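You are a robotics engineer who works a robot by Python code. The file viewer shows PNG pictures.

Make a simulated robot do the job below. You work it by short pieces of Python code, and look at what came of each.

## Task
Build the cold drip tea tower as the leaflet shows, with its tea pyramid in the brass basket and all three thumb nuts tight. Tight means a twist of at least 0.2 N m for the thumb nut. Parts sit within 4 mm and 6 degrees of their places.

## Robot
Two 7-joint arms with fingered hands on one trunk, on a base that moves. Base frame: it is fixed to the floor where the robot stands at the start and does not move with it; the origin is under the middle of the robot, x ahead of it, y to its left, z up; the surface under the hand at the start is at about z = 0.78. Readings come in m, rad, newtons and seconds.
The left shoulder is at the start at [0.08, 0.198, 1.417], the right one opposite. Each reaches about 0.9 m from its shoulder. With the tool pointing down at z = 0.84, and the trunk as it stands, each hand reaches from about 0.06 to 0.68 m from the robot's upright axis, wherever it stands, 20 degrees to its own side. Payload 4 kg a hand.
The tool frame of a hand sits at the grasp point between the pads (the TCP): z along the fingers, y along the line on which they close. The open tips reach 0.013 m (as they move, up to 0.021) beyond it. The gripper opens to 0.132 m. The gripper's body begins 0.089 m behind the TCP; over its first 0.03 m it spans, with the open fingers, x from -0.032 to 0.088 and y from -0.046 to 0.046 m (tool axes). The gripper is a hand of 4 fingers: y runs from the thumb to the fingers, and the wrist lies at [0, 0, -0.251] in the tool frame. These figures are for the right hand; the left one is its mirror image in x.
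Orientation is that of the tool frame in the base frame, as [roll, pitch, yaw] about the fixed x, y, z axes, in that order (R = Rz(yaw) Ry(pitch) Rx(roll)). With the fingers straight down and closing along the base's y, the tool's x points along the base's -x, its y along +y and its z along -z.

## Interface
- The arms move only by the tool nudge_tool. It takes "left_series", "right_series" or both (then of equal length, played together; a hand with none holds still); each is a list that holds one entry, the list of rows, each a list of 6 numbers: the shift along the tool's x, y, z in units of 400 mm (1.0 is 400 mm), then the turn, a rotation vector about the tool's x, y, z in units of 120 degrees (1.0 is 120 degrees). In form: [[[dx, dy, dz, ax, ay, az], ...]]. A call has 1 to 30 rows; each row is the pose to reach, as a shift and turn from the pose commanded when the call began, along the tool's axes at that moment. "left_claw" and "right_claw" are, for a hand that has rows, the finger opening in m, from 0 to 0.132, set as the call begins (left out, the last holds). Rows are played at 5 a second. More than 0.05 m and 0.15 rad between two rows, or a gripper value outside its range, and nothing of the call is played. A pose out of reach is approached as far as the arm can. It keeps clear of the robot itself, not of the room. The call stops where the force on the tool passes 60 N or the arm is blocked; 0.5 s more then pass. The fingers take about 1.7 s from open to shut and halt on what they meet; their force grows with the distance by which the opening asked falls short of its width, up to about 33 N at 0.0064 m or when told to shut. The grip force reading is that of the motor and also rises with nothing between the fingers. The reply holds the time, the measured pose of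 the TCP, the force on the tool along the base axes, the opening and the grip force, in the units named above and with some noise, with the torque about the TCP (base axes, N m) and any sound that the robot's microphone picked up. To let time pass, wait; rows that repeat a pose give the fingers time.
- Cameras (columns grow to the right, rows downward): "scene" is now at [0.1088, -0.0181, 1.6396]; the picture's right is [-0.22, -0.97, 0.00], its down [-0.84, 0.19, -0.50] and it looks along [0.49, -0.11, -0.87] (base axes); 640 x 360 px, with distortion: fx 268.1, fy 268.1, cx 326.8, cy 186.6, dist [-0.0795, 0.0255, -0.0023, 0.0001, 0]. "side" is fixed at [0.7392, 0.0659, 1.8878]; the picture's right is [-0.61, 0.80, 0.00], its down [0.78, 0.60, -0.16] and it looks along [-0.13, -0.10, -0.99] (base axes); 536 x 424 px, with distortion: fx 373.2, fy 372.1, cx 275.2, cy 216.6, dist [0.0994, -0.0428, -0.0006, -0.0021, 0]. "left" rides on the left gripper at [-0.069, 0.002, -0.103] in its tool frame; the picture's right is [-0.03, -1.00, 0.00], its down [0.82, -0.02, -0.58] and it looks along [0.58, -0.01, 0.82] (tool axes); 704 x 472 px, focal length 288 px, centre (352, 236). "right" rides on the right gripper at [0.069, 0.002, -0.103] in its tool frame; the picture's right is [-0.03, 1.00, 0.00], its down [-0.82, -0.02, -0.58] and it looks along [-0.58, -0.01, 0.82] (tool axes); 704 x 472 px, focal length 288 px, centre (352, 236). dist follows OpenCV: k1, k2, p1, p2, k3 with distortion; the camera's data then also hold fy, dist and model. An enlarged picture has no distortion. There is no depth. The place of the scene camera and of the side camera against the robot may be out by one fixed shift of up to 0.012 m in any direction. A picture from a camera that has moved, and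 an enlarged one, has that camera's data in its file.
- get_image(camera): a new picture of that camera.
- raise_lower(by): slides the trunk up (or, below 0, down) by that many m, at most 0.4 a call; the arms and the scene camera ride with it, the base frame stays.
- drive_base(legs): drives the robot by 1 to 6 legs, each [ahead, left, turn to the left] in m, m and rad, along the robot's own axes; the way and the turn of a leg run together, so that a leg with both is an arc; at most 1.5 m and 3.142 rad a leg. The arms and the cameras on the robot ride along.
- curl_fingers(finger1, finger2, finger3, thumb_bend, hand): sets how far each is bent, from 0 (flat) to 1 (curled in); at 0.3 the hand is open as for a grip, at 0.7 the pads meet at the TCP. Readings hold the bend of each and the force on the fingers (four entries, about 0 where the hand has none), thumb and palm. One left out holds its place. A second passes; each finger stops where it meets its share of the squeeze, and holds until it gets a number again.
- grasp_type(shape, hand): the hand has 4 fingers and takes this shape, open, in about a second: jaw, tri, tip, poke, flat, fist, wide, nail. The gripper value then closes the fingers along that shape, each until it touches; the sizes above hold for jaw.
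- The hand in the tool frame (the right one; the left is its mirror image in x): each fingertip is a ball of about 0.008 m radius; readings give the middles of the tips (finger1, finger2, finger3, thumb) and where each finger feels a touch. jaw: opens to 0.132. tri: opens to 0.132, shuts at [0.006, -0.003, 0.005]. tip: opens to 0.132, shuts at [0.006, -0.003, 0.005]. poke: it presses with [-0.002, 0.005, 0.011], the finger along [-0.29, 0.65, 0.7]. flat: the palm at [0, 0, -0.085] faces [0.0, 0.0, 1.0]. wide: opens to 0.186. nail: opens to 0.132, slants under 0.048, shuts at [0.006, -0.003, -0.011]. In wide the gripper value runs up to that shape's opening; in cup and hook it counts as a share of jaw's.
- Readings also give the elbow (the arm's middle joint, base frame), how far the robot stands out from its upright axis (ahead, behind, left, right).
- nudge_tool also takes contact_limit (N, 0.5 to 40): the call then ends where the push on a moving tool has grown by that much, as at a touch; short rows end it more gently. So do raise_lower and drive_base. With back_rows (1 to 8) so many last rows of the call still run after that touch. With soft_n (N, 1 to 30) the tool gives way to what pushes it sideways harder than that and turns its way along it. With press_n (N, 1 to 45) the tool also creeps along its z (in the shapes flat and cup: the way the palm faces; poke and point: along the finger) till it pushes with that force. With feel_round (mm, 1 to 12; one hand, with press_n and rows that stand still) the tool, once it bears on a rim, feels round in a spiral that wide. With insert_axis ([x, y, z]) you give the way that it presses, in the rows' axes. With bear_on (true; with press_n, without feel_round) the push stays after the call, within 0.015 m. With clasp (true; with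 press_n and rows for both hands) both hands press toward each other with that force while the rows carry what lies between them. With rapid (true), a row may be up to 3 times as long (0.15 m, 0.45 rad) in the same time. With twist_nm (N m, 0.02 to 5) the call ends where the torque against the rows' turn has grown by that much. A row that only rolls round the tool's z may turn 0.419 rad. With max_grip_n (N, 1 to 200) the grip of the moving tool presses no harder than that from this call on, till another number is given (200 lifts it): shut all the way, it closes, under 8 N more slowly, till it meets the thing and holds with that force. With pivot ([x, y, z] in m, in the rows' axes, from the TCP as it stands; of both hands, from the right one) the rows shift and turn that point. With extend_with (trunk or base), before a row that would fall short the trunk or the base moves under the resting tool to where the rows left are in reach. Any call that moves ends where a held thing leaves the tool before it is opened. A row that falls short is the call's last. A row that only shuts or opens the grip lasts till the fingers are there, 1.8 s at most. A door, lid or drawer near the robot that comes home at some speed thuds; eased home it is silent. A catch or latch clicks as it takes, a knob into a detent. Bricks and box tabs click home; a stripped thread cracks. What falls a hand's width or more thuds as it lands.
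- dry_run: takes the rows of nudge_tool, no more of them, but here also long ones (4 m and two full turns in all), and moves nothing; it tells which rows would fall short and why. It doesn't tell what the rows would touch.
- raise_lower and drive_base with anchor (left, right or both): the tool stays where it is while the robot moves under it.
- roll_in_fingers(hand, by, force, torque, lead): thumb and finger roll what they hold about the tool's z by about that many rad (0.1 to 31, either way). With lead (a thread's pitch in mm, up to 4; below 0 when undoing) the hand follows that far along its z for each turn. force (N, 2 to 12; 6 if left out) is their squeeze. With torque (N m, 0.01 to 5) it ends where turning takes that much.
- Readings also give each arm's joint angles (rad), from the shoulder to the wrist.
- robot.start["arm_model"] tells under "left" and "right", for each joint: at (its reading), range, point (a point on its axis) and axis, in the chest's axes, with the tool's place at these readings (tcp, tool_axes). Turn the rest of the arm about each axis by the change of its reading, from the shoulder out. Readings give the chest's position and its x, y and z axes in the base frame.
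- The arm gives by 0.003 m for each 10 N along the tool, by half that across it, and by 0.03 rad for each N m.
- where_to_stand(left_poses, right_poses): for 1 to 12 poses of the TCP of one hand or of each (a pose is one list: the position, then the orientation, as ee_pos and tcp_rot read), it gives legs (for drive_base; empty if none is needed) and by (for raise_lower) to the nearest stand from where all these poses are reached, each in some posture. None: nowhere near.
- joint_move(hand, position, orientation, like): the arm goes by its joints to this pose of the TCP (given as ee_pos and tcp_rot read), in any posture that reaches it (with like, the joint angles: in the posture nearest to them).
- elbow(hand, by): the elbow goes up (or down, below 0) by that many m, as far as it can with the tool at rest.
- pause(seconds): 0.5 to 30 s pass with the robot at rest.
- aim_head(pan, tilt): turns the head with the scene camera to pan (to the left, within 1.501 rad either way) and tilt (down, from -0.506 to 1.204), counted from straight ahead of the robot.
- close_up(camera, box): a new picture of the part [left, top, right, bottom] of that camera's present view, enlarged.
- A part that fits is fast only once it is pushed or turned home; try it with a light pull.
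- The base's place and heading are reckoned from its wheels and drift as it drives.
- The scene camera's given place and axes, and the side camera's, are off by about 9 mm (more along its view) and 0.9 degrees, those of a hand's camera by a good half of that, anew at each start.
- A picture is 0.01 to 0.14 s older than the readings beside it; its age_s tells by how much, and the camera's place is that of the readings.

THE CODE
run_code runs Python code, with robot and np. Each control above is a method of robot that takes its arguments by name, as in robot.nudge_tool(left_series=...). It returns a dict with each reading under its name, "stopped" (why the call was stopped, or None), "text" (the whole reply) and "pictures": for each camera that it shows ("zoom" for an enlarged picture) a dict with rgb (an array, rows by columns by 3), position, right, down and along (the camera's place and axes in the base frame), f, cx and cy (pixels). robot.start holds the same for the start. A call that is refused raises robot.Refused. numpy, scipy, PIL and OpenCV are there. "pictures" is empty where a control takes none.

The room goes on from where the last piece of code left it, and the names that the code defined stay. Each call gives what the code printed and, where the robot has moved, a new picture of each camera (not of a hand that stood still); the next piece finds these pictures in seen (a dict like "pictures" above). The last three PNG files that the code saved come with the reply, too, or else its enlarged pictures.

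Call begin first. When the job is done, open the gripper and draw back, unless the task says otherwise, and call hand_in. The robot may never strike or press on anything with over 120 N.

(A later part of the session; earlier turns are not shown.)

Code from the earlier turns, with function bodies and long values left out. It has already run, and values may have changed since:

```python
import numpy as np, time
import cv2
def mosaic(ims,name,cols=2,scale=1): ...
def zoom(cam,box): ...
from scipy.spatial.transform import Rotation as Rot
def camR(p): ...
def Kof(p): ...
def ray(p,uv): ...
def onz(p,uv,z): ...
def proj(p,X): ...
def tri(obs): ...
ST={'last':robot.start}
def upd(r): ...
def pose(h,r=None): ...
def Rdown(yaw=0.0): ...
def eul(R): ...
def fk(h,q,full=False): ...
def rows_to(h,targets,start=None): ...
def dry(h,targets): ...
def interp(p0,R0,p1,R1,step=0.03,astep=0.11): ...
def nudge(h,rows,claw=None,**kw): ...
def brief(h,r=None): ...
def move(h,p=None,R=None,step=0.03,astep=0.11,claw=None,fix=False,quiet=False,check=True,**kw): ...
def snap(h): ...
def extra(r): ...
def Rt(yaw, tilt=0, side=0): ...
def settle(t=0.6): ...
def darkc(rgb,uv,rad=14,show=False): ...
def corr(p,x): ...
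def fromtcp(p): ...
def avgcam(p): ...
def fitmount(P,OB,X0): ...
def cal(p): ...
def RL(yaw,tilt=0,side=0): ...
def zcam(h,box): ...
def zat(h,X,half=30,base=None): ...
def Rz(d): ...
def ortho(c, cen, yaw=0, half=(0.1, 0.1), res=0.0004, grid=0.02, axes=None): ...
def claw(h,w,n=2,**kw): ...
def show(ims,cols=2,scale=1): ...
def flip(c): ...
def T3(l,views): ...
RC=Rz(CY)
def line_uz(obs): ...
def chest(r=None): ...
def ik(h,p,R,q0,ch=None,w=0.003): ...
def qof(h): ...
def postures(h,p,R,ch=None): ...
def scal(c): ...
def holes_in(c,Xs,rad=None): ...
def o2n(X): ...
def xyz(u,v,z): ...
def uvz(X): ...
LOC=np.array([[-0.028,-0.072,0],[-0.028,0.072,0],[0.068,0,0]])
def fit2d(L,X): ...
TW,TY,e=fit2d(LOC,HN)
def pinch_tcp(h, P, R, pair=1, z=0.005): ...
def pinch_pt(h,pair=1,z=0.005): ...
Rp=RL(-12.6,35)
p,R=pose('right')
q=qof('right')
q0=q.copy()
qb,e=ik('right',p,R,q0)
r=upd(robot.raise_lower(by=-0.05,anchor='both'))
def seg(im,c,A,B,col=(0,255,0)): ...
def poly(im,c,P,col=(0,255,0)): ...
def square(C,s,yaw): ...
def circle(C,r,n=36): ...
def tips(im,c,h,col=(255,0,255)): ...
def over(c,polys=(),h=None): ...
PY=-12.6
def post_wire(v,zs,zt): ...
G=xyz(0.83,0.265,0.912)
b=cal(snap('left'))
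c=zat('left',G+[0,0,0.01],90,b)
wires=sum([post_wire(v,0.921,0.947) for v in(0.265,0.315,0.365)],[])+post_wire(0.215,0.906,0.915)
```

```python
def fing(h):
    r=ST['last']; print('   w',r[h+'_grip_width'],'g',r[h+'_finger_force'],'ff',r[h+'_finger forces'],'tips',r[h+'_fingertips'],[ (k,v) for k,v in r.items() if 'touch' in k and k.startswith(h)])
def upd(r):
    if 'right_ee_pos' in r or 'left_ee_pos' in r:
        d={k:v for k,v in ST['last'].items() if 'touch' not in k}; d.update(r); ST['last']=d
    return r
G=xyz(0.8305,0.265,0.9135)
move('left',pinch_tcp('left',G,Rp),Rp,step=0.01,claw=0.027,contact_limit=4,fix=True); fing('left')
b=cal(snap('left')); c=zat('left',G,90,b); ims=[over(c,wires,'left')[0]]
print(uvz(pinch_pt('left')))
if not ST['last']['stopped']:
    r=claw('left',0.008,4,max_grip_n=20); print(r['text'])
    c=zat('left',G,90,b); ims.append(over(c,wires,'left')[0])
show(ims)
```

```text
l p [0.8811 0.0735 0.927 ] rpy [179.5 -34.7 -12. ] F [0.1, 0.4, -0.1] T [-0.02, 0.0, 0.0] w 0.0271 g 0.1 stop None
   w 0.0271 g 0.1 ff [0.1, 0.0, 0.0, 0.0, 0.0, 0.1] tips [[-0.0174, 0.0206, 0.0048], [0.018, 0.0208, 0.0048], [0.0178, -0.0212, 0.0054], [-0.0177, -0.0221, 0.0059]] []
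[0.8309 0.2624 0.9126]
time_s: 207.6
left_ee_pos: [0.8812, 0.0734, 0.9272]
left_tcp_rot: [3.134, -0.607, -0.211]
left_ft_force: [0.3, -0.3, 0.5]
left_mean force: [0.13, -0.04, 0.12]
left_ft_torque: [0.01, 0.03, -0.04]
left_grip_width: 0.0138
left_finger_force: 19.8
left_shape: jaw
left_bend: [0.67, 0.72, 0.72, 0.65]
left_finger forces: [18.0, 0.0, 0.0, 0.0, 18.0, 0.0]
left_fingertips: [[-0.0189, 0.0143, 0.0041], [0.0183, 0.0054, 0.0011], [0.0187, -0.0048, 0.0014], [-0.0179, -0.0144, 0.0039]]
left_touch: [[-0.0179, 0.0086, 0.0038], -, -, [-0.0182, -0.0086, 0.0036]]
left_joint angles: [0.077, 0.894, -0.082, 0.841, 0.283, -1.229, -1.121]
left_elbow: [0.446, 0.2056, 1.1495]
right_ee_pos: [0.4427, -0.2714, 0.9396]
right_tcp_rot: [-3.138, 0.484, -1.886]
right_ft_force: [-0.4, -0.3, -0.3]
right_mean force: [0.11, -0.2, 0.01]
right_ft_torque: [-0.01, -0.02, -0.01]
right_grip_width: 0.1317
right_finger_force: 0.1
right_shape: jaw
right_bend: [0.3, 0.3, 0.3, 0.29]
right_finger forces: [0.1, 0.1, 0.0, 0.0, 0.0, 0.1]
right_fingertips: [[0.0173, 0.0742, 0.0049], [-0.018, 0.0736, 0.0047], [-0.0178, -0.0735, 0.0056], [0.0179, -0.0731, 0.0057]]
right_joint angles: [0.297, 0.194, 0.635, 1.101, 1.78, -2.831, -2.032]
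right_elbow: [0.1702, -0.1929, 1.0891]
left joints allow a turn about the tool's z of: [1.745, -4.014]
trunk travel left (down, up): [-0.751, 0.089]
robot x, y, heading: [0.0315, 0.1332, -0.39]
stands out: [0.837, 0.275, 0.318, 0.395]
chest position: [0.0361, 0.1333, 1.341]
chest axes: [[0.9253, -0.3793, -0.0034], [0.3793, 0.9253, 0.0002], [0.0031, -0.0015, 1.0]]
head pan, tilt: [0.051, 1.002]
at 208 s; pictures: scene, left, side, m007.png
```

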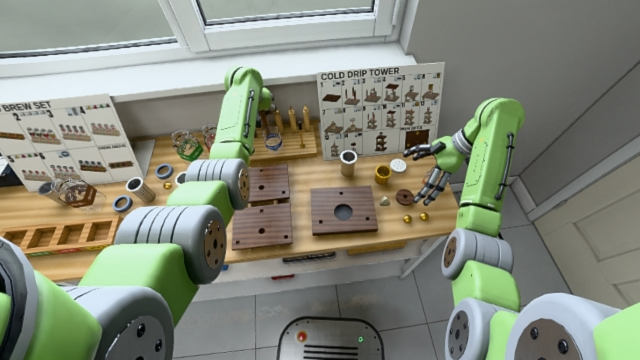

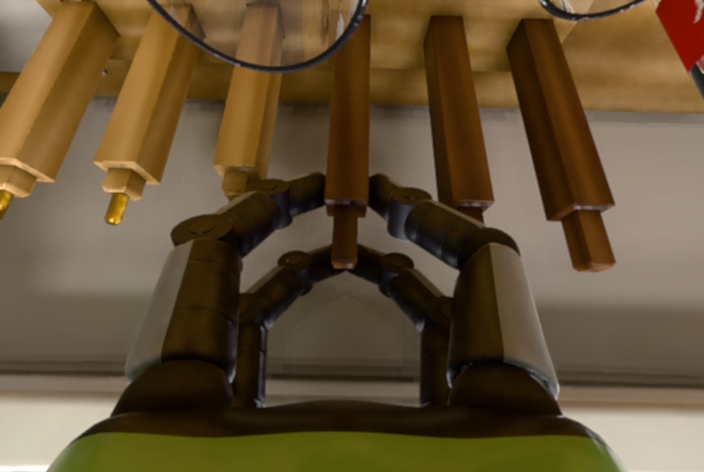

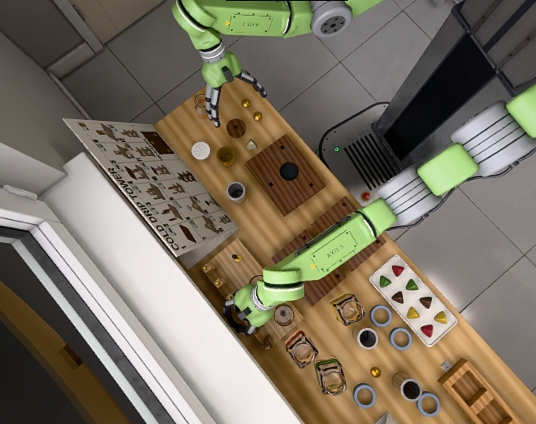

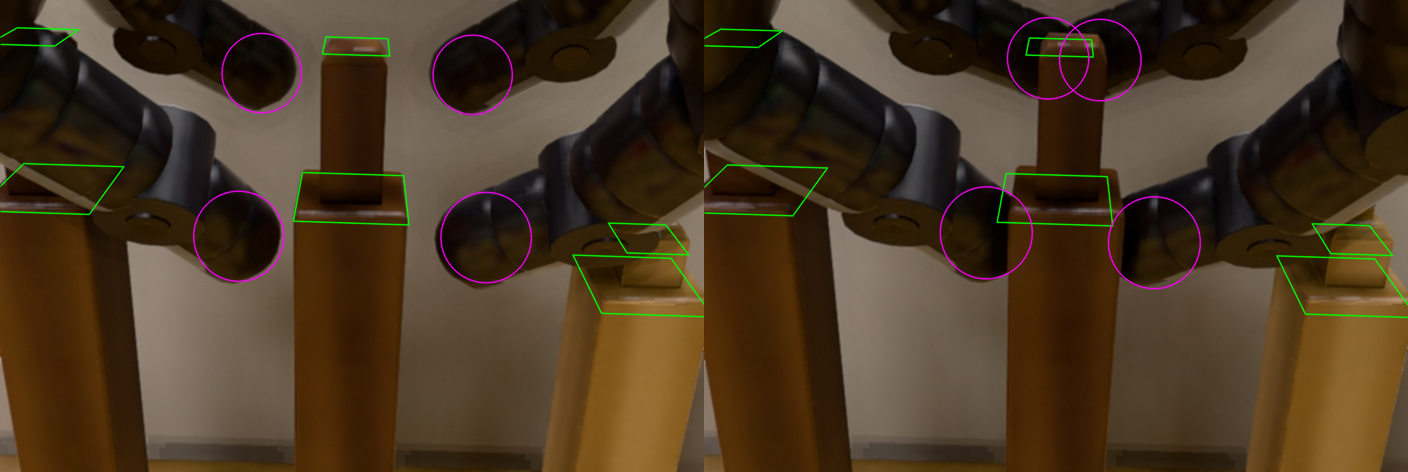

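```python
def rel(h,d,**kw):
    p,R=pose(h); return move(h,p+np.array(d,float),R,**kw)
def Duv(du,dv,dz): return RC@np.array([du,dv,dz])
rel('left',Duv(0,0.001,0.035),step=0.006,contact_limit=8); fing('left')
ims=[flip(cal(snap('left')))['rgb']]
if not ST['last']['stopped']:
    rel('left',Duv(-0.024,0,0.01),step=0.01); rel('left',Duv(0,0,0.095),step=0.02)
    rel('left',Duv(-0.15,0,0),step=0.025); ims.append(flip(cal(snap('left')))['rgb'])
    Ri=RL(TY,35); HN=np.array([TW+Rz(TY)@l for l in LOC])
    move('left',pinch_tcp('left',HN[2]+[0,0,0.20],Ri),Ri,step=0.025)
    move('left',pinch_tcp('left',HN[2]+[0,0,0.15],Ri),Ri,step=0.015); settle(); fing('left'); brief('left')
    print(pinch_pt('left')-HN[2])
    cL=zat('left',HN[2]+[0,0,0.02],45); cR=zat('right',HN[2]+[0,0,0.02],40)
    w=[square(HN[2],0.011,TY),square(HN[2]+[0,0,0.025],0.010,TY),square(HN[2]+[0,0,0.04],0.018,TY)]
    ims+=[over(cL,w)[0],over(cR,w)[0]]
show(ims)
```

```text
l p [0.882  0.0769 0.9631] rpy [179.5 -34.8 -12. ] F [0.3, -0.4, 0.4] T [-0.01, 0.0, -0.02] w 0.0138 g 20.1 stop None
   w 0.0138 g 20.1 ff [18.1, 0.0, 0.0, 0.0, 18.0, 0.0] tips [[-0.0189, 0.0143, 0.0041], [0.0183, 0.0054, 0.0011], [0.0187, -0.0048, 0.0014], [-0.0179, -0.0144, 0.0039]] [('left_touch', [[-0.0189, 0.0093, 0.004], None, None, [-0.0178, -0.0094, 0.0039]])]
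l p [0.8583 0.0821 0.9728] rpy [179.5 -34.8 -12.1] F [-0.3, -0.6, -0.8] T [-0.02, 0.0, -0.03] w 0.0138 g 20.0 stop None
l p [0.8579 0.0803 1.0663] rpy [179.6 -34.8 -12. ] F [-0.3, 0.1, 0.5] T [0.01, 0.02, 0.02] w 0.0138 g 20.7 stop None
l p [0.7117 0.1151 1.0672] rpy [179.6 -34.8 -12.1] F [-0.3, -0.2, -0.8] T [0.0, -0.01, -0.01] w 0.0138 g 20.5 stop None
l p [ 0.5451 -0.0911  1.02  ] rpy [-179.7  -35.1  -16.2] F [1.0, 0.4, -1.3] T [0.01, 0.01, 0.02] w 0.0138 g 20.2 stop None
l p [ 0.5504 -0.0919  0.972 ] rpy [-179.7  -35.1  -16.2] F [0.6, -0.8, -0.3] T [-0.02, -0.01, 0.03] w 0.0138 g 20.1 stop None
   w 0.0138 g 19.5 ff [18.0, 0.1, 0.0, 0.1, 18.0, 0.0] tips [[-0.0189, 0.0143, 0.0041], [0.0183, 0.0054, 0.0011], [0.0187, -0.0048, 0.0014], [-0.0179, -0.0144, 0.0039]] [('left_touch', [[-0.0178, 0.0088, 0.0041], None, None, [-0.0188, -0.0089, 0.0046]])]
l p [ 0.5503 -0.0918  0.972 ] rpy [-179.7  -35.1  -16.2] F [0.4, -0.2, -1.3] T [-0.02, -0.01, 0.03] w 0.0138 g 19.5 stop None
[ 0.0029 -0.0016  0.1511]
at 219 s; pictures: scene, left, side, m008.png
```

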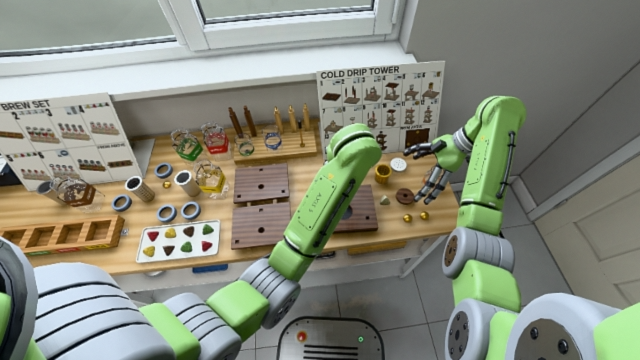

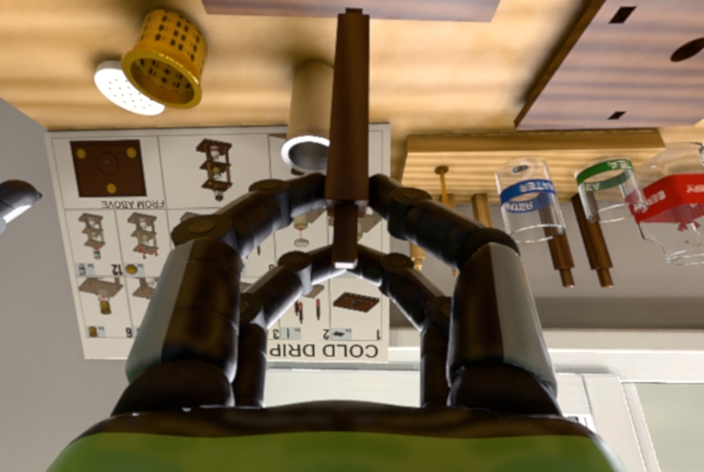

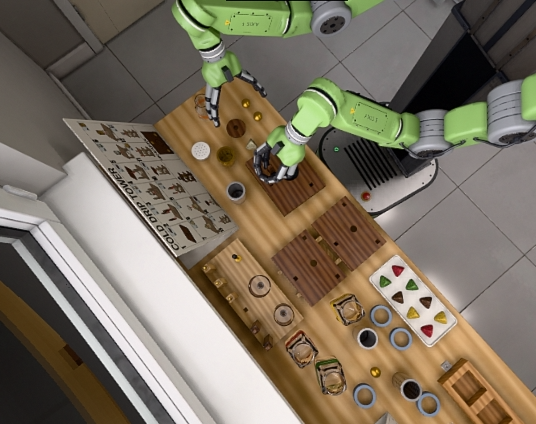

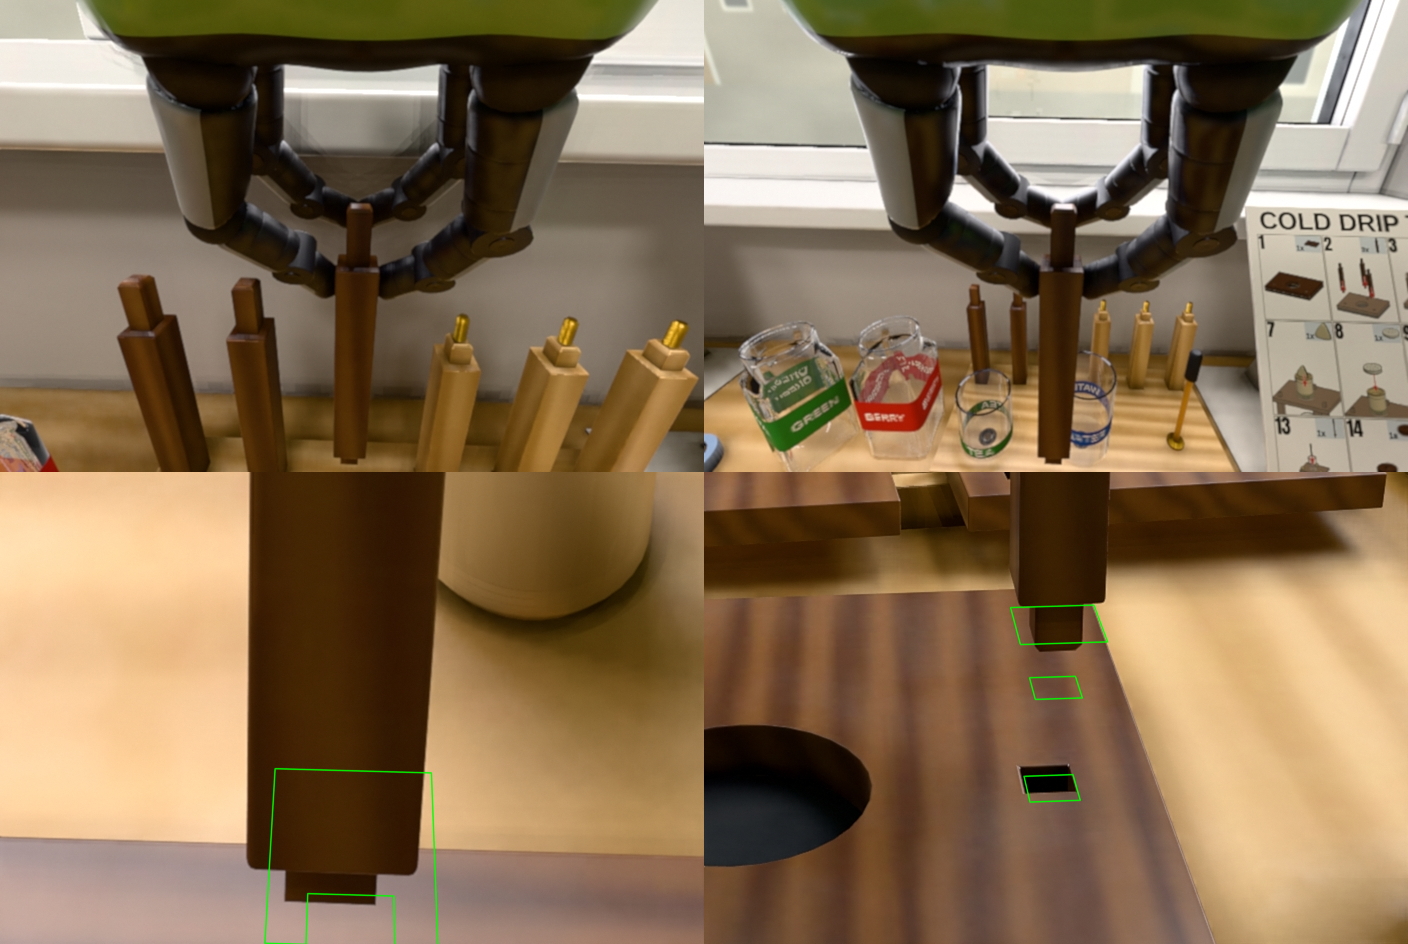

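```python
def goto(h,p,R=None,n=4,tol=0.0005,verbose=True,**kw):
    R=pose(h)[1] if R is None else R
    for i in range(n):
        pc,Rc=pose(h); e=np.array(p)-pc; a=Rot.from_matrix(Rc.T@R).magnitude()
        if verbose: print('   err mm',(Rz(TY).T@e*1000).round(1),'deg',round(np.degrees(a),2))
        if np.linalg.norm(e)<tol and a<0.004: break
        W=interp(pc,Rc,np.array(p),R,0.008,0.05)
        r=nudge(h,rows_to(h,W+[W[-1]]*2),**kw)
        if r['stopped']: print(r['stopped']); break
    brief(h)
goto('left',pinch_tcp('left',HN[2]+[0,0,0.122],Ri),Ri,contact_limit=4)
def look(H,dz=0.008,hl=30,hr=25,w=()):
    cL=zat('left',H+[0,0,dz],hl); cR=zat('right',H+[0,0,dz],hr)
    a,cL=over(cL,w); b,cR=over(cR,w); return [a,b],cL,cR
ims,cL,cR=look(HN[2],w=[square(HN[2],0.011,TY)]); show(ims); print(pinch_pt('left')-HN[2])
```

```text
err mm [ -3.2   0.8 -29.1] deg 0.23
   err mm [ 0.9 -1.4  0.7] deg 0.17
   err mm [0.1 0.3 0.1] deg 0.27
   err mm [0.1 0.2 0.1] deg 0.27
l p [ 0.5474 -0.0902  0.943 ] rpy [-179.6  -35.5  -16.3] F [0.4, -0.7, -0.4] T [0.01, 0.01, 0.03] w 0.0138 g 20.0 stop None
[0.0001 0.     0.122 ]
at 223 s; pictures: scene, left, side, m009.png
```

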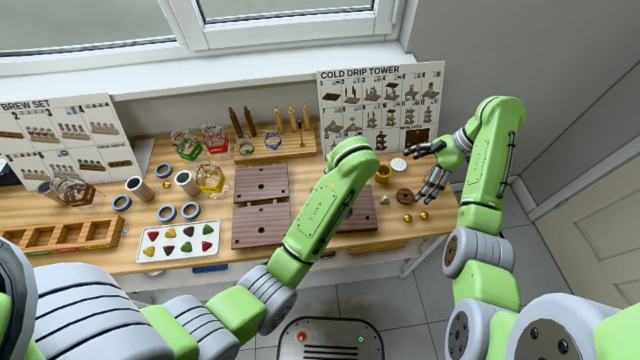

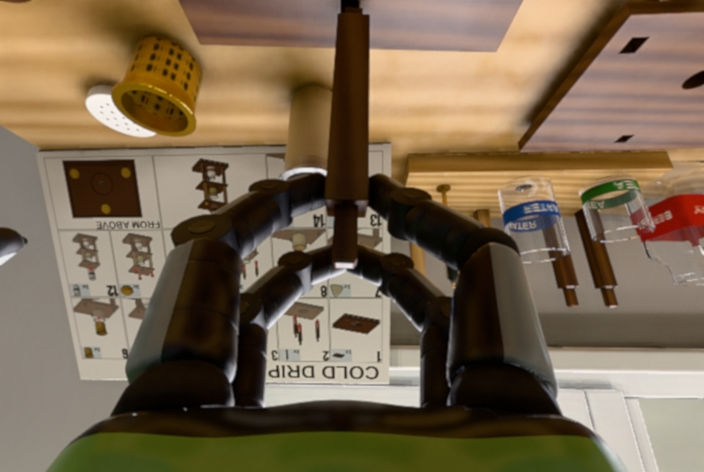

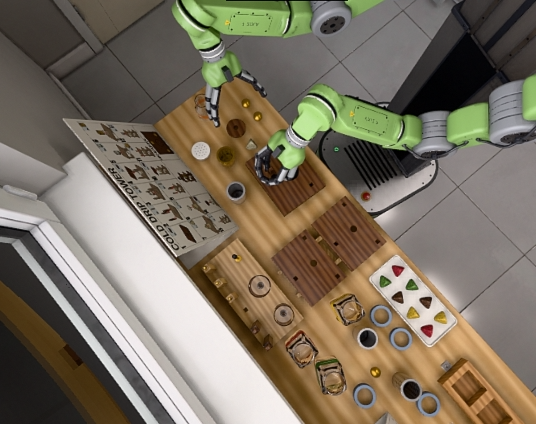

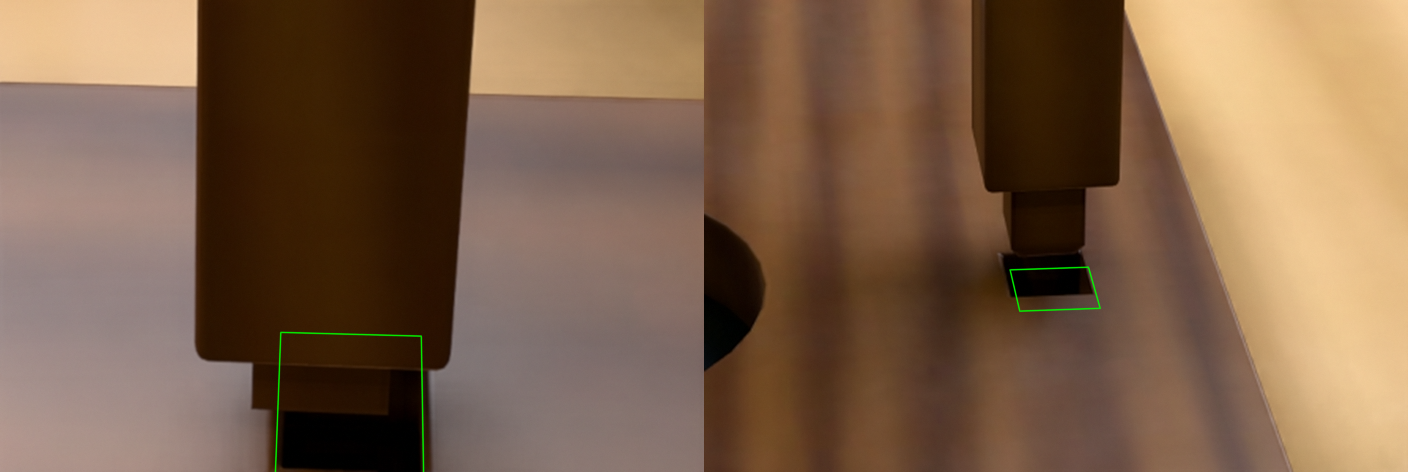

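```python
def Rw(du,dv):  # turn about the tower's u and v axes, degrees
    return Rot.from_rotvec(Rz(TY)@np.radians([du,dv,0])).as_matrix()
Rc=Rw(-1.05,0)@pose('left')[1]
goto('left',pinch_tcp('left',HN[2]+[0,0,0.1205],Rc),Rc,contact_limit=4)
ims,cL,cR=look(HN[2],w=[square(HN[2],0.011,TY)]); show(ims)
```

```text
err mm [-0.1  0.2 -1.5] deg 1.05
   err mm [-1.5 -0.7  0.7] deg 0.48
   err mm [ 2.   0.9 -0.9] deg 0.5
   err mm [ 0.1 -1.5  1.2] deg 0.51
l p [ 0.5478 -0.0902  0.941 ] rpy [179.3 -35.6 -15.5] F [-0.5, 0.4, 0.0] T [-0.03, 0.01, 0.0] w 0.0138 g 19.5 stop None
at 226 s; pictures: scene, side, m010.png
```

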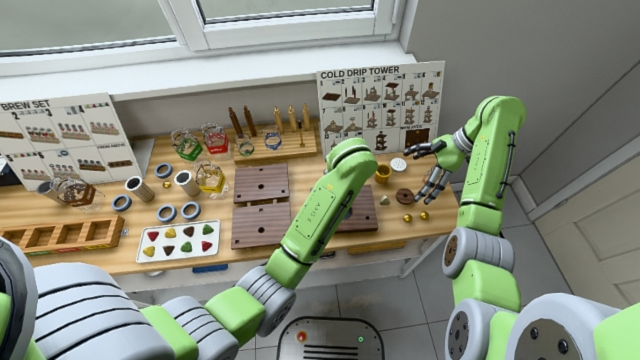

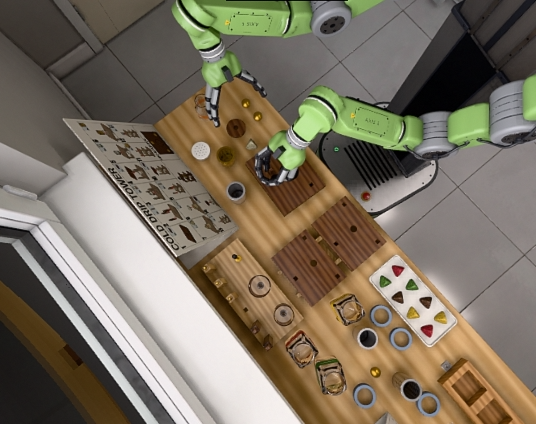

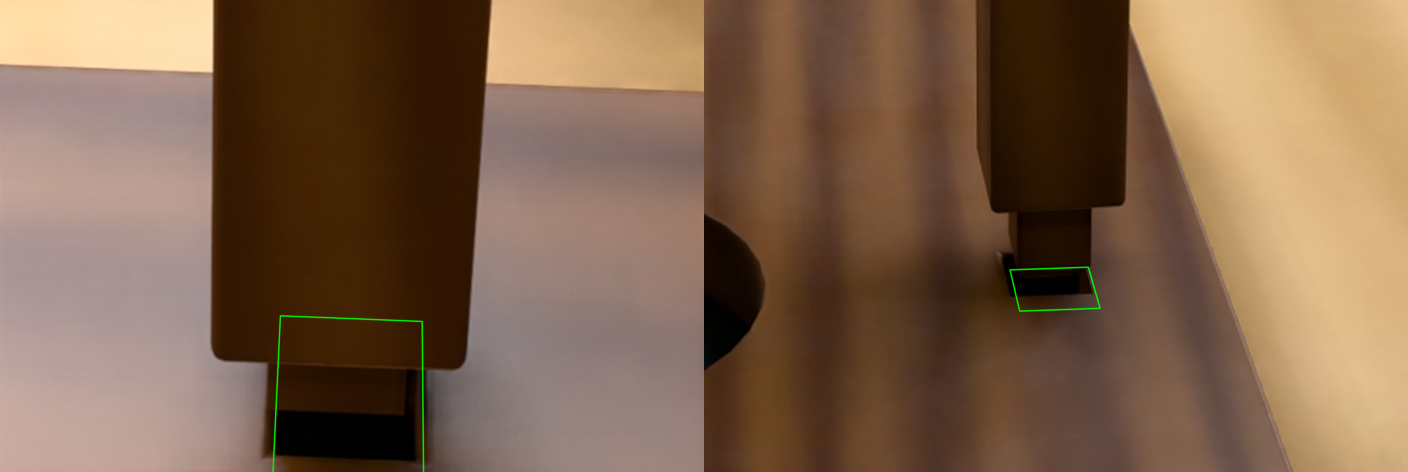

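```python
def Dt(du,dv,dz): return Rz(TY)@np.array([du,dv,dz])
def step(h,d,n=None,drot=None,hold=1,claw=None,**kw):
    # relative move in base axes, from the commanded pose
    p,R=pose(h); d=np.array(d,float); n=n or int(max(1,np.ceil(np.linalg.norm(d)/0.004)))
    rv=np.zeros(3) if drot is None else R.T@np.array(drot)
    rows=[list(R.T@d*k/n/0.4)+list(rv*k/n/np.radians(120)) for k in list(range(1,n+1))+[n]*hold]
    r=nudge(h,rows,claw=claw,**kw); extra(r); brief(h); return r
step('left',Dt(-0.0003,-0.0005,0))
r=step('left',[0,0,-0.024],n=16,contact_limit=6); print(pinch_pt('left')-HN[2]); fing('left')
ims,cL,cR=look(HN[2]); show(ims)
```

```text
l p [ 0.5483 -0.09    0.9399] rpy [179.3 -35.6 -15.5] F [-0.3, -0.4, -0.5] T [0.01, 0.01, -0.01] w 0.0138 g 19.8 stop None
  >> stopped in row 15 (left hand): the force on the tool changed by as much as was asked; the commanded pose now lies on the row's line, as far along as the tool got
l p [ 0.5477 -0.0922  0.9271] rpy [179.3 -35.5 -15.4] F [0.5, -0.2, 0.6] T [0.02, 0.01, 0.01] w 0.0138 g 19.9 stop stopped in row 15 (left hand): the force on the tool changed by as much as was asked; the commanded pose now lies on the row's line, as far along as the tool got
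[ 0.0003 -0.0023  0.1061]
   w 0.0138 g 19.9 ff [18.1, 0.0, 0.0, 0.0, 18.2, 0.0] tips [[-0.0189, 0.0143, 0.0041], [0.0183, 0.0054, 0.0011], [0.0187, -0.0048, 0.0014], [-0.0179, -0.0144, 0.0039]] [('left_touch', [[-0.017, 0.009, 0.0047], None, None, [-0.0179, -0.0088, 0.004]])]
at 230 s; pictures: scene, left, side, m011.png
```

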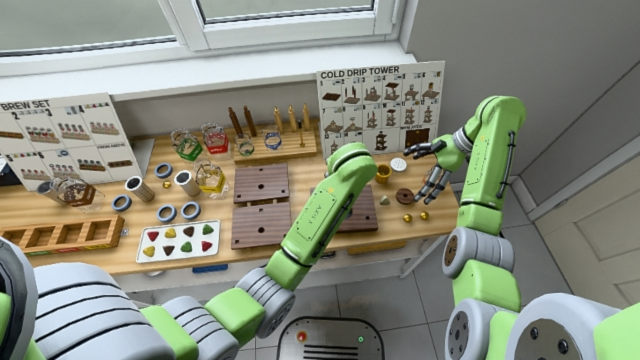

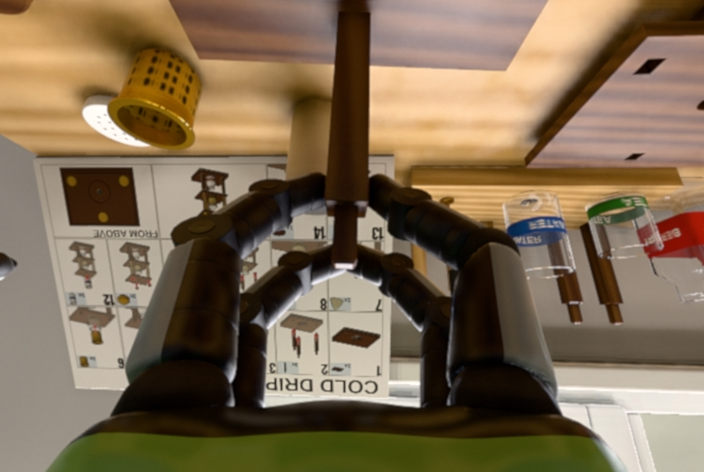

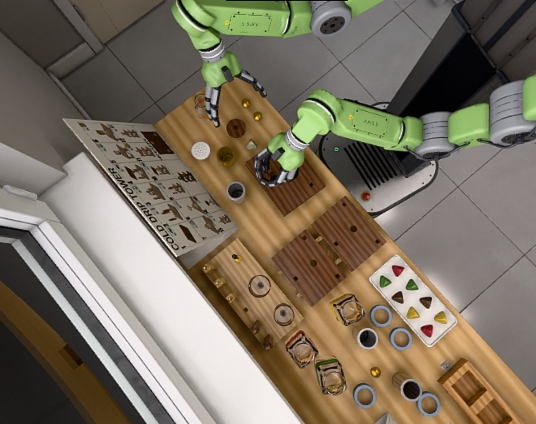

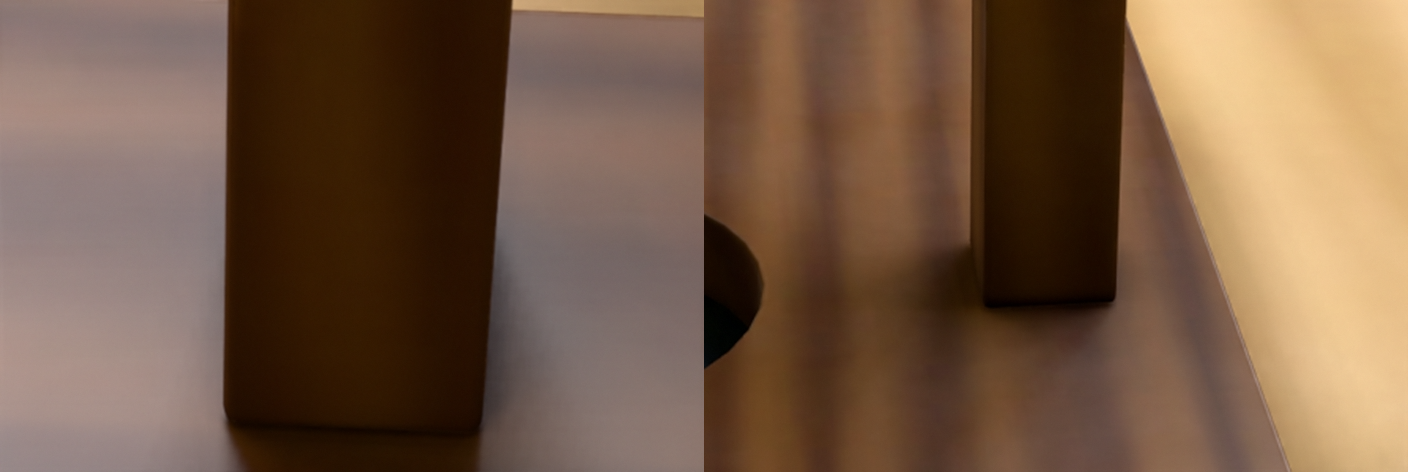

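```python
r=step('left',[0,0,-0.008],n=10,contact_limit=14); print(pinch_pt('left')-HN[2])
ims,_,_=look(HN[2])
r=step('left',[0,0,0.004],n=6,hold=2,contact_limit=3); print(pinch_pt('left')-HN[2], r.get('left_mean force'))
ims+=look(HN[2])[0]; show(ims)
```

```text
l p [ 0.5472 -0.0913  0.9253] rpy [179.  -35.8 -15.1] F [2.0, 0.7, 13.4] T [0.04, 0.16, 0.03] w 0.0138 g 19.9 stop None
[-0.0001 -0.0015  0.1043]
l p [ 0.5477 -0.0913  0.9257] rpy [179.2 -35.6 -15.3] F [0.8, 0.3, 7.4] T [0.08, 0.1, 0.03] w 0.0138 g 19.8 stop None
[ 0.0003 -0.0014  0.1047] [1.37, 0.02, 6.85]
at 235 s; pictures: scene, side, m012.png
```

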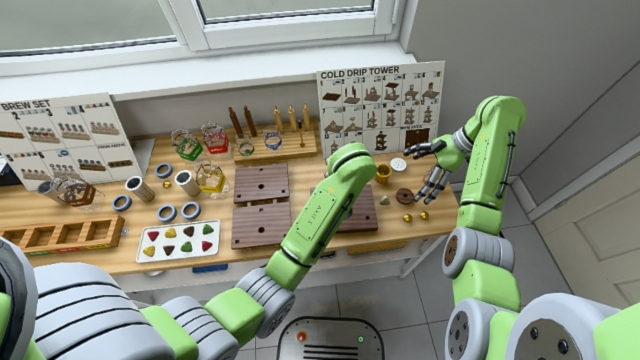

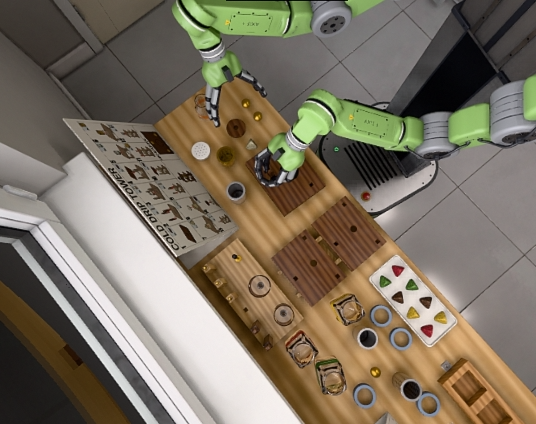

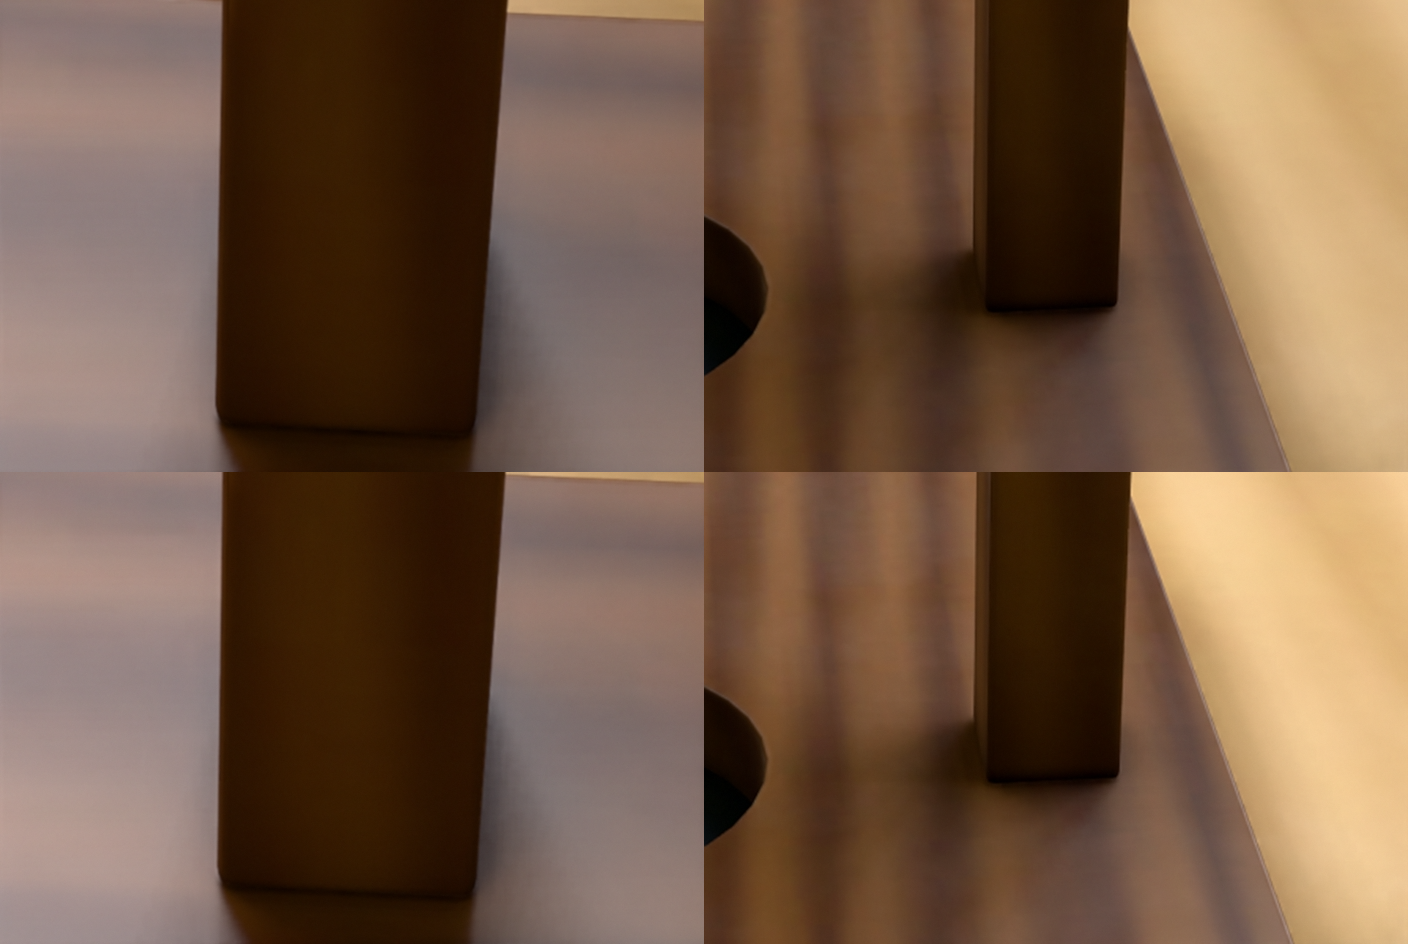

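```python
r=step('left',[0,0,0.0075],n=8,hold=3); print(pinch_pt('left')-HN[2], r.get('left_mean force'))
show(look(HN[2])[0])
```

```text
l p [ 0.5477 -0.0924  0.9296] rpy [179.3 -35.6 -15.4] F [0.1, 0.0, -0.4] T [-0.01, -0.04, -0.01] w 0.0138 g 20.1 stop None
[ 0.0003 -0.0025  0.1086] [0.17, 0.1, -0.36]
at 237 s; pictures: scene, left, side, m013.png
```

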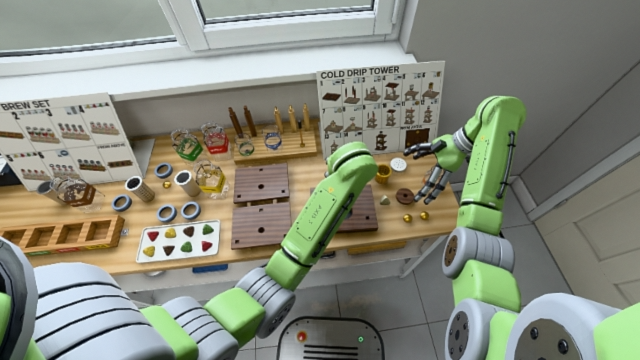

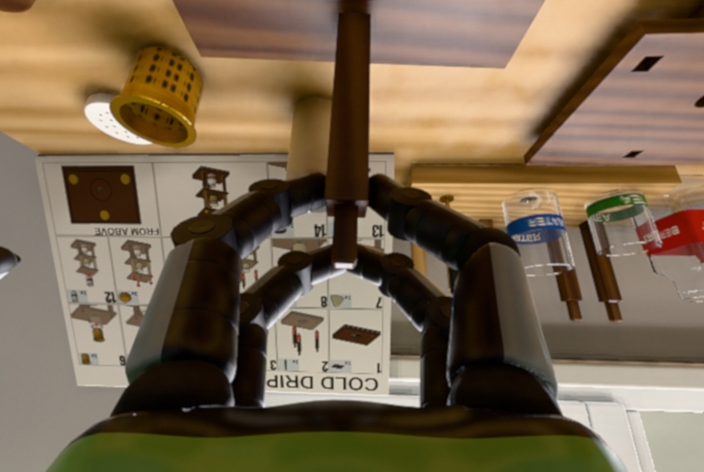

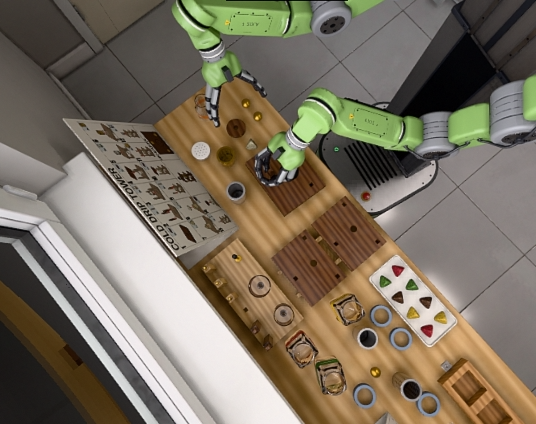

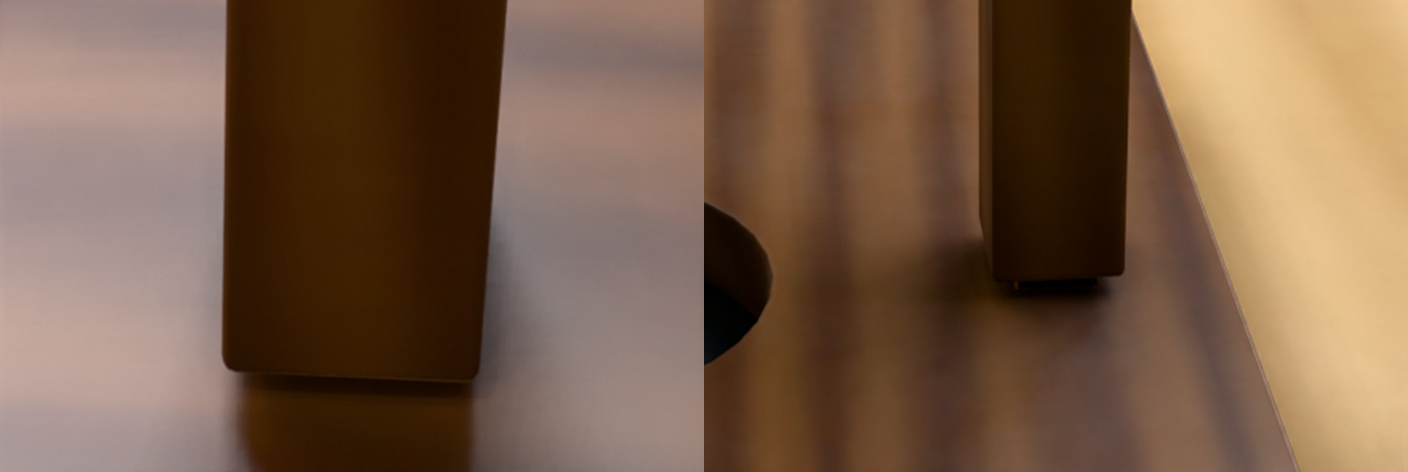

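```python
CMD={}
def cmd(h):
    p,R=pose(h)
    if h not in CMD or np.linalg.norm(CMD[h][0]-p)>0.02 or Rot.from_matrix(CMD[h][1].T@R).magnitude()>0.08: CMD[h]=(p,R)
    return CMD[h]
def rows_to(h,targets,start=None):
    p0,R0=start or cmd(h)
    return [[float(x) for x in list(R0.T@(np.array(p)-p0)/0.4)+list(Rot.from_matrix(R0.T@R).as_rotvec()/np.radians(120))] for p,R in targets]
LOG=[]
def nudge(h,rows,claw=None,**kw):
    p0,R0=cmd(h)
    a={h+'_series':[[[float(x) for x in r] for r in rows]]}
    if claw is not None: a[h+'_claw']=float(claw)
    a.update(kw); r=upd(robot.nudge_tool(**a)); pm,Rm_=pose(h)
    if r['stopped'] or any(k in kw for k in('press_n','soft_n','pivot','extend_with')) or 'out of reach' in r['text']: CMD[h]=(pm,Rm_); return r
    l=np.array(rows[-1],float); p=p0+R0@l[:3]*0.4; R=R0@Rot.from_rotvec(l[3:]*np.radians(120)).as_matrix()
    if np.linalg.norm(r[h+'_ft_force'])<3.5 and np.linalg.norm(l)>0.01:
        LOG.append(pm-p); p=p+0.3*(pm-p); R=R@Rot.from_rotvec(0.3*Rot.from_matrix(R.T@Rm_).as_rotvec()).as_matrix()
    CMD[h]=(p,R); return r
def move(h,p=None,R=None,step=0.025,astep=0.1,claw=None,quiet=False,check=True,hold=1,**kw):
    p0,R0=cmd(h); p=p0 if p is None else np.array(p,float); R=R0 if R is None else R
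    W=interp(p0,R0,p,R,step,astep)
    if check:
        d=dry(h,W[::max(1,len(W)//14)]+[W[-1]])
        if 'every row is in reach' not in d: raise RuntimeError(d)
    W=W+[W[-1]]*hold
    while W:
        w,W=W[:30],W[30:]
        r=nudge(h,rows_to(h,w),claw=claw,**kw); extra(r)
        if r['stopped']: brief(h); return r
    if not quiet: brief(h)
    return r
def rel(h,d,**kw):
    p,R=cmd(h); return move(h,p+np.array(d,float),R,**kw)
def must(r):
    if r['stopped']: raise RuntimeError(r['stopped'])
    return r
def extra(r):
    known=('time_s','left_','right_','trunk travel','robot x','stands out','chest ','head pan','at ','left joints allow','right joints allow','stopped in row')
    ls=[l for l in r['text'].split('\n') if not l.startswith(known)]
    if ls: print('  >>',' | '.join(ls))
def brief(h,r=None):
    r=r or ST['last']; p,R=pose(h,r)
    print(h[0],'uvz',uvz(p),'rpy',np.degrees(r[h+'_tcp_rot']).round(1),'F',r[h+'_ft_force'],'T',r[h+'_ft_torque'],'w',r[h+'_grip_width'],'g',r[h+'_finger_force'],('STOP '+r['stopped'][:75]) if r.get('stopped') else '')
def release_post(h='left'):
    claw(h,0.034,6); p,R=cmd(h); must(move(h,p-R[:,2]*0.03,step=0.008,contact_limit=4,quiet=True)); rel(h,[0,0,0.09],quiet=True)
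def pick_post(v,zg,R=None,off=0.0,w=0.028):
    R=Rp if R is None else R
    G=xyz(0.8305,v+off,zg)
    move('left',pinch_tcp('left',xyz(0.68,v+0.02,1.03),R),R,claw=w,quiet=True)
    move('left',pinch_tcp('left',G-R[:,2]*0.055,R),R,quiet=True); settle()
    must(move('left',pinch_tcp('left',G,R),R,step=0.008,contact_limit=4)); print('pinch at',uvz(pinch_pt('left')))
    b=cal(snap('left')); im=[over(zat('left',G,90,b),[],'left')[0]]
    claw('left',0.008,4,max_grip_n=20); fing('left'); brief('left')
    im.append(over(zat('left',G,90,b),[],'left')[0])
    if not 0.012<ST['last']['left_grip_width']<0.02: show(im); raise RuntimeError('grip')
    return im
def lift_post(up=0.035,dv=0):
    must(rel('left',Duv(0,0,up),step=0.006,contact_limit=8,quiet=True))
    rel('left',Duv(-0.024,dv,0.045-up),step=0.01,quiet=True); rel('left',Duv(0,0,0.095),step=0.02,quiet=True)
    rel('left',Duv(-0.15,0,0))
rel('left',[0,0,-0.006],step=0.001,contact_limit=4); release_post()
ims=[flip(zat('right',HN[2]+[0,0,0.07],110))['rgb']]
ims+=pick_post(0.315,0.9135); lift_post()
Ri=RL(TY,35)
move('left',pinch_tcp('left',HN[0]+[0,0,0.27],Ri),Ri)
move('left',pinch_tcp('left',HN[0]+[0,0,0.14],Ri),Ri,step=0.015)
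must(move('left',pinch_tcp('left',HN[0]+[0,0,0.123],Ri),Ri,step=0.004,contact_limit=4)); settle()
i2,cL,cR=look(HN[0],w=[square(HN[0],0.011,TY)]); show(i2+ims); print(np.array(LOG)*1000)
```

```text
l uvz [0.5539 0.0287 0.9269] rpy [179.2 -35.5 -15.4] F [0.5, 0.6, 0.9] T [-0.01, 0.03, 0.04] w 0.0146 g 19.9 STOP stopped in row 8 (left hand): the force on the tool changed by as much as w
l uvz [0.8443 0.3133 0.9285] rpy [179.8 -35.2 -12.3] F [0.1, 0.6, -0.7] T [0.04, -0.01, -0.03] w 0.0276 g 0.0 
pinch at [0.8325 0.3132 0.914 ]
   w 0.0142 g 20.0 ff [18.3, 0.1, 0.0, 0.0, 18.3, 0.0] tips [[-0.0183, 0.0156, 0.0045], [0.018, 0.0052, 0.0004], [0.018, -0.0046, 0.0011], [-0.0181, -0.0128, 0.004]] [('left_touch', [[-0.0179, 0.0099, 0.0044], None, None, [-0.019, -0.0077, 0.0034]])]
l uvz [0.8442 0.3134 0.9284] rpy [179.8 -35.2 -12.3] F [0.5, -0.3, 0.7] T [-0.01, 0.01, -0.01] w 0.0142 g 20.0 
l uvz [0.6677 0.3148 1.067 ] rpy [179.8 -35.2 -12.3] F [1.2, 0.2, -0.8] T [-0.01, -0.01, -0.01] w 0.0142 g 19.7 
l uvz [ 0.4529 -0.0355  1.0922] rpy [179.9 -34.8 -16.3] F [0.1, 0.0, -0.5] T [-0.02, 0.02, -0.01] w 0.0138 g 20.0 
l uvz [ 0.4527 -0.0363  0.9592] rpy [180.  -34.8 -16.3] F [-1.0, 0.0, -1.0] T [-0.01, -0.01, 0.01] w 0.0137 g 20.2 
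l uvz [ 0.4543 -0.0352  0.9434] rpy [-179.7  -34.8  -15.8] F [-0.2, -0.6, -1.7] T [0.02, 0.0, -0.02] w 0.0137 g 20.4 
[[ 0.0757  0.3979  0.8685]
 [ 0.253   0.4785 -1.0921]
 [-0.365  -1.223   0.5799]
 [-0.8649  2.6141  0.0265]
 [ 1.5481 -2.1042  0.5799]
 [-1.0163 -0.5729 -1.4941]
 [-0.1078 -2.2182  0.4541]
 [ 1.3245  0.1473  2.2179]
 [-1.3004  0.8708 -1.4475]
 [ 0.0815  0.7718  1.3227]
 [-0.3185  0.0718 -1.6773]
 [ 1.4815  0.7718 -0.4773]]
at 271 s; pictures: scene, left, side, m014.png
```

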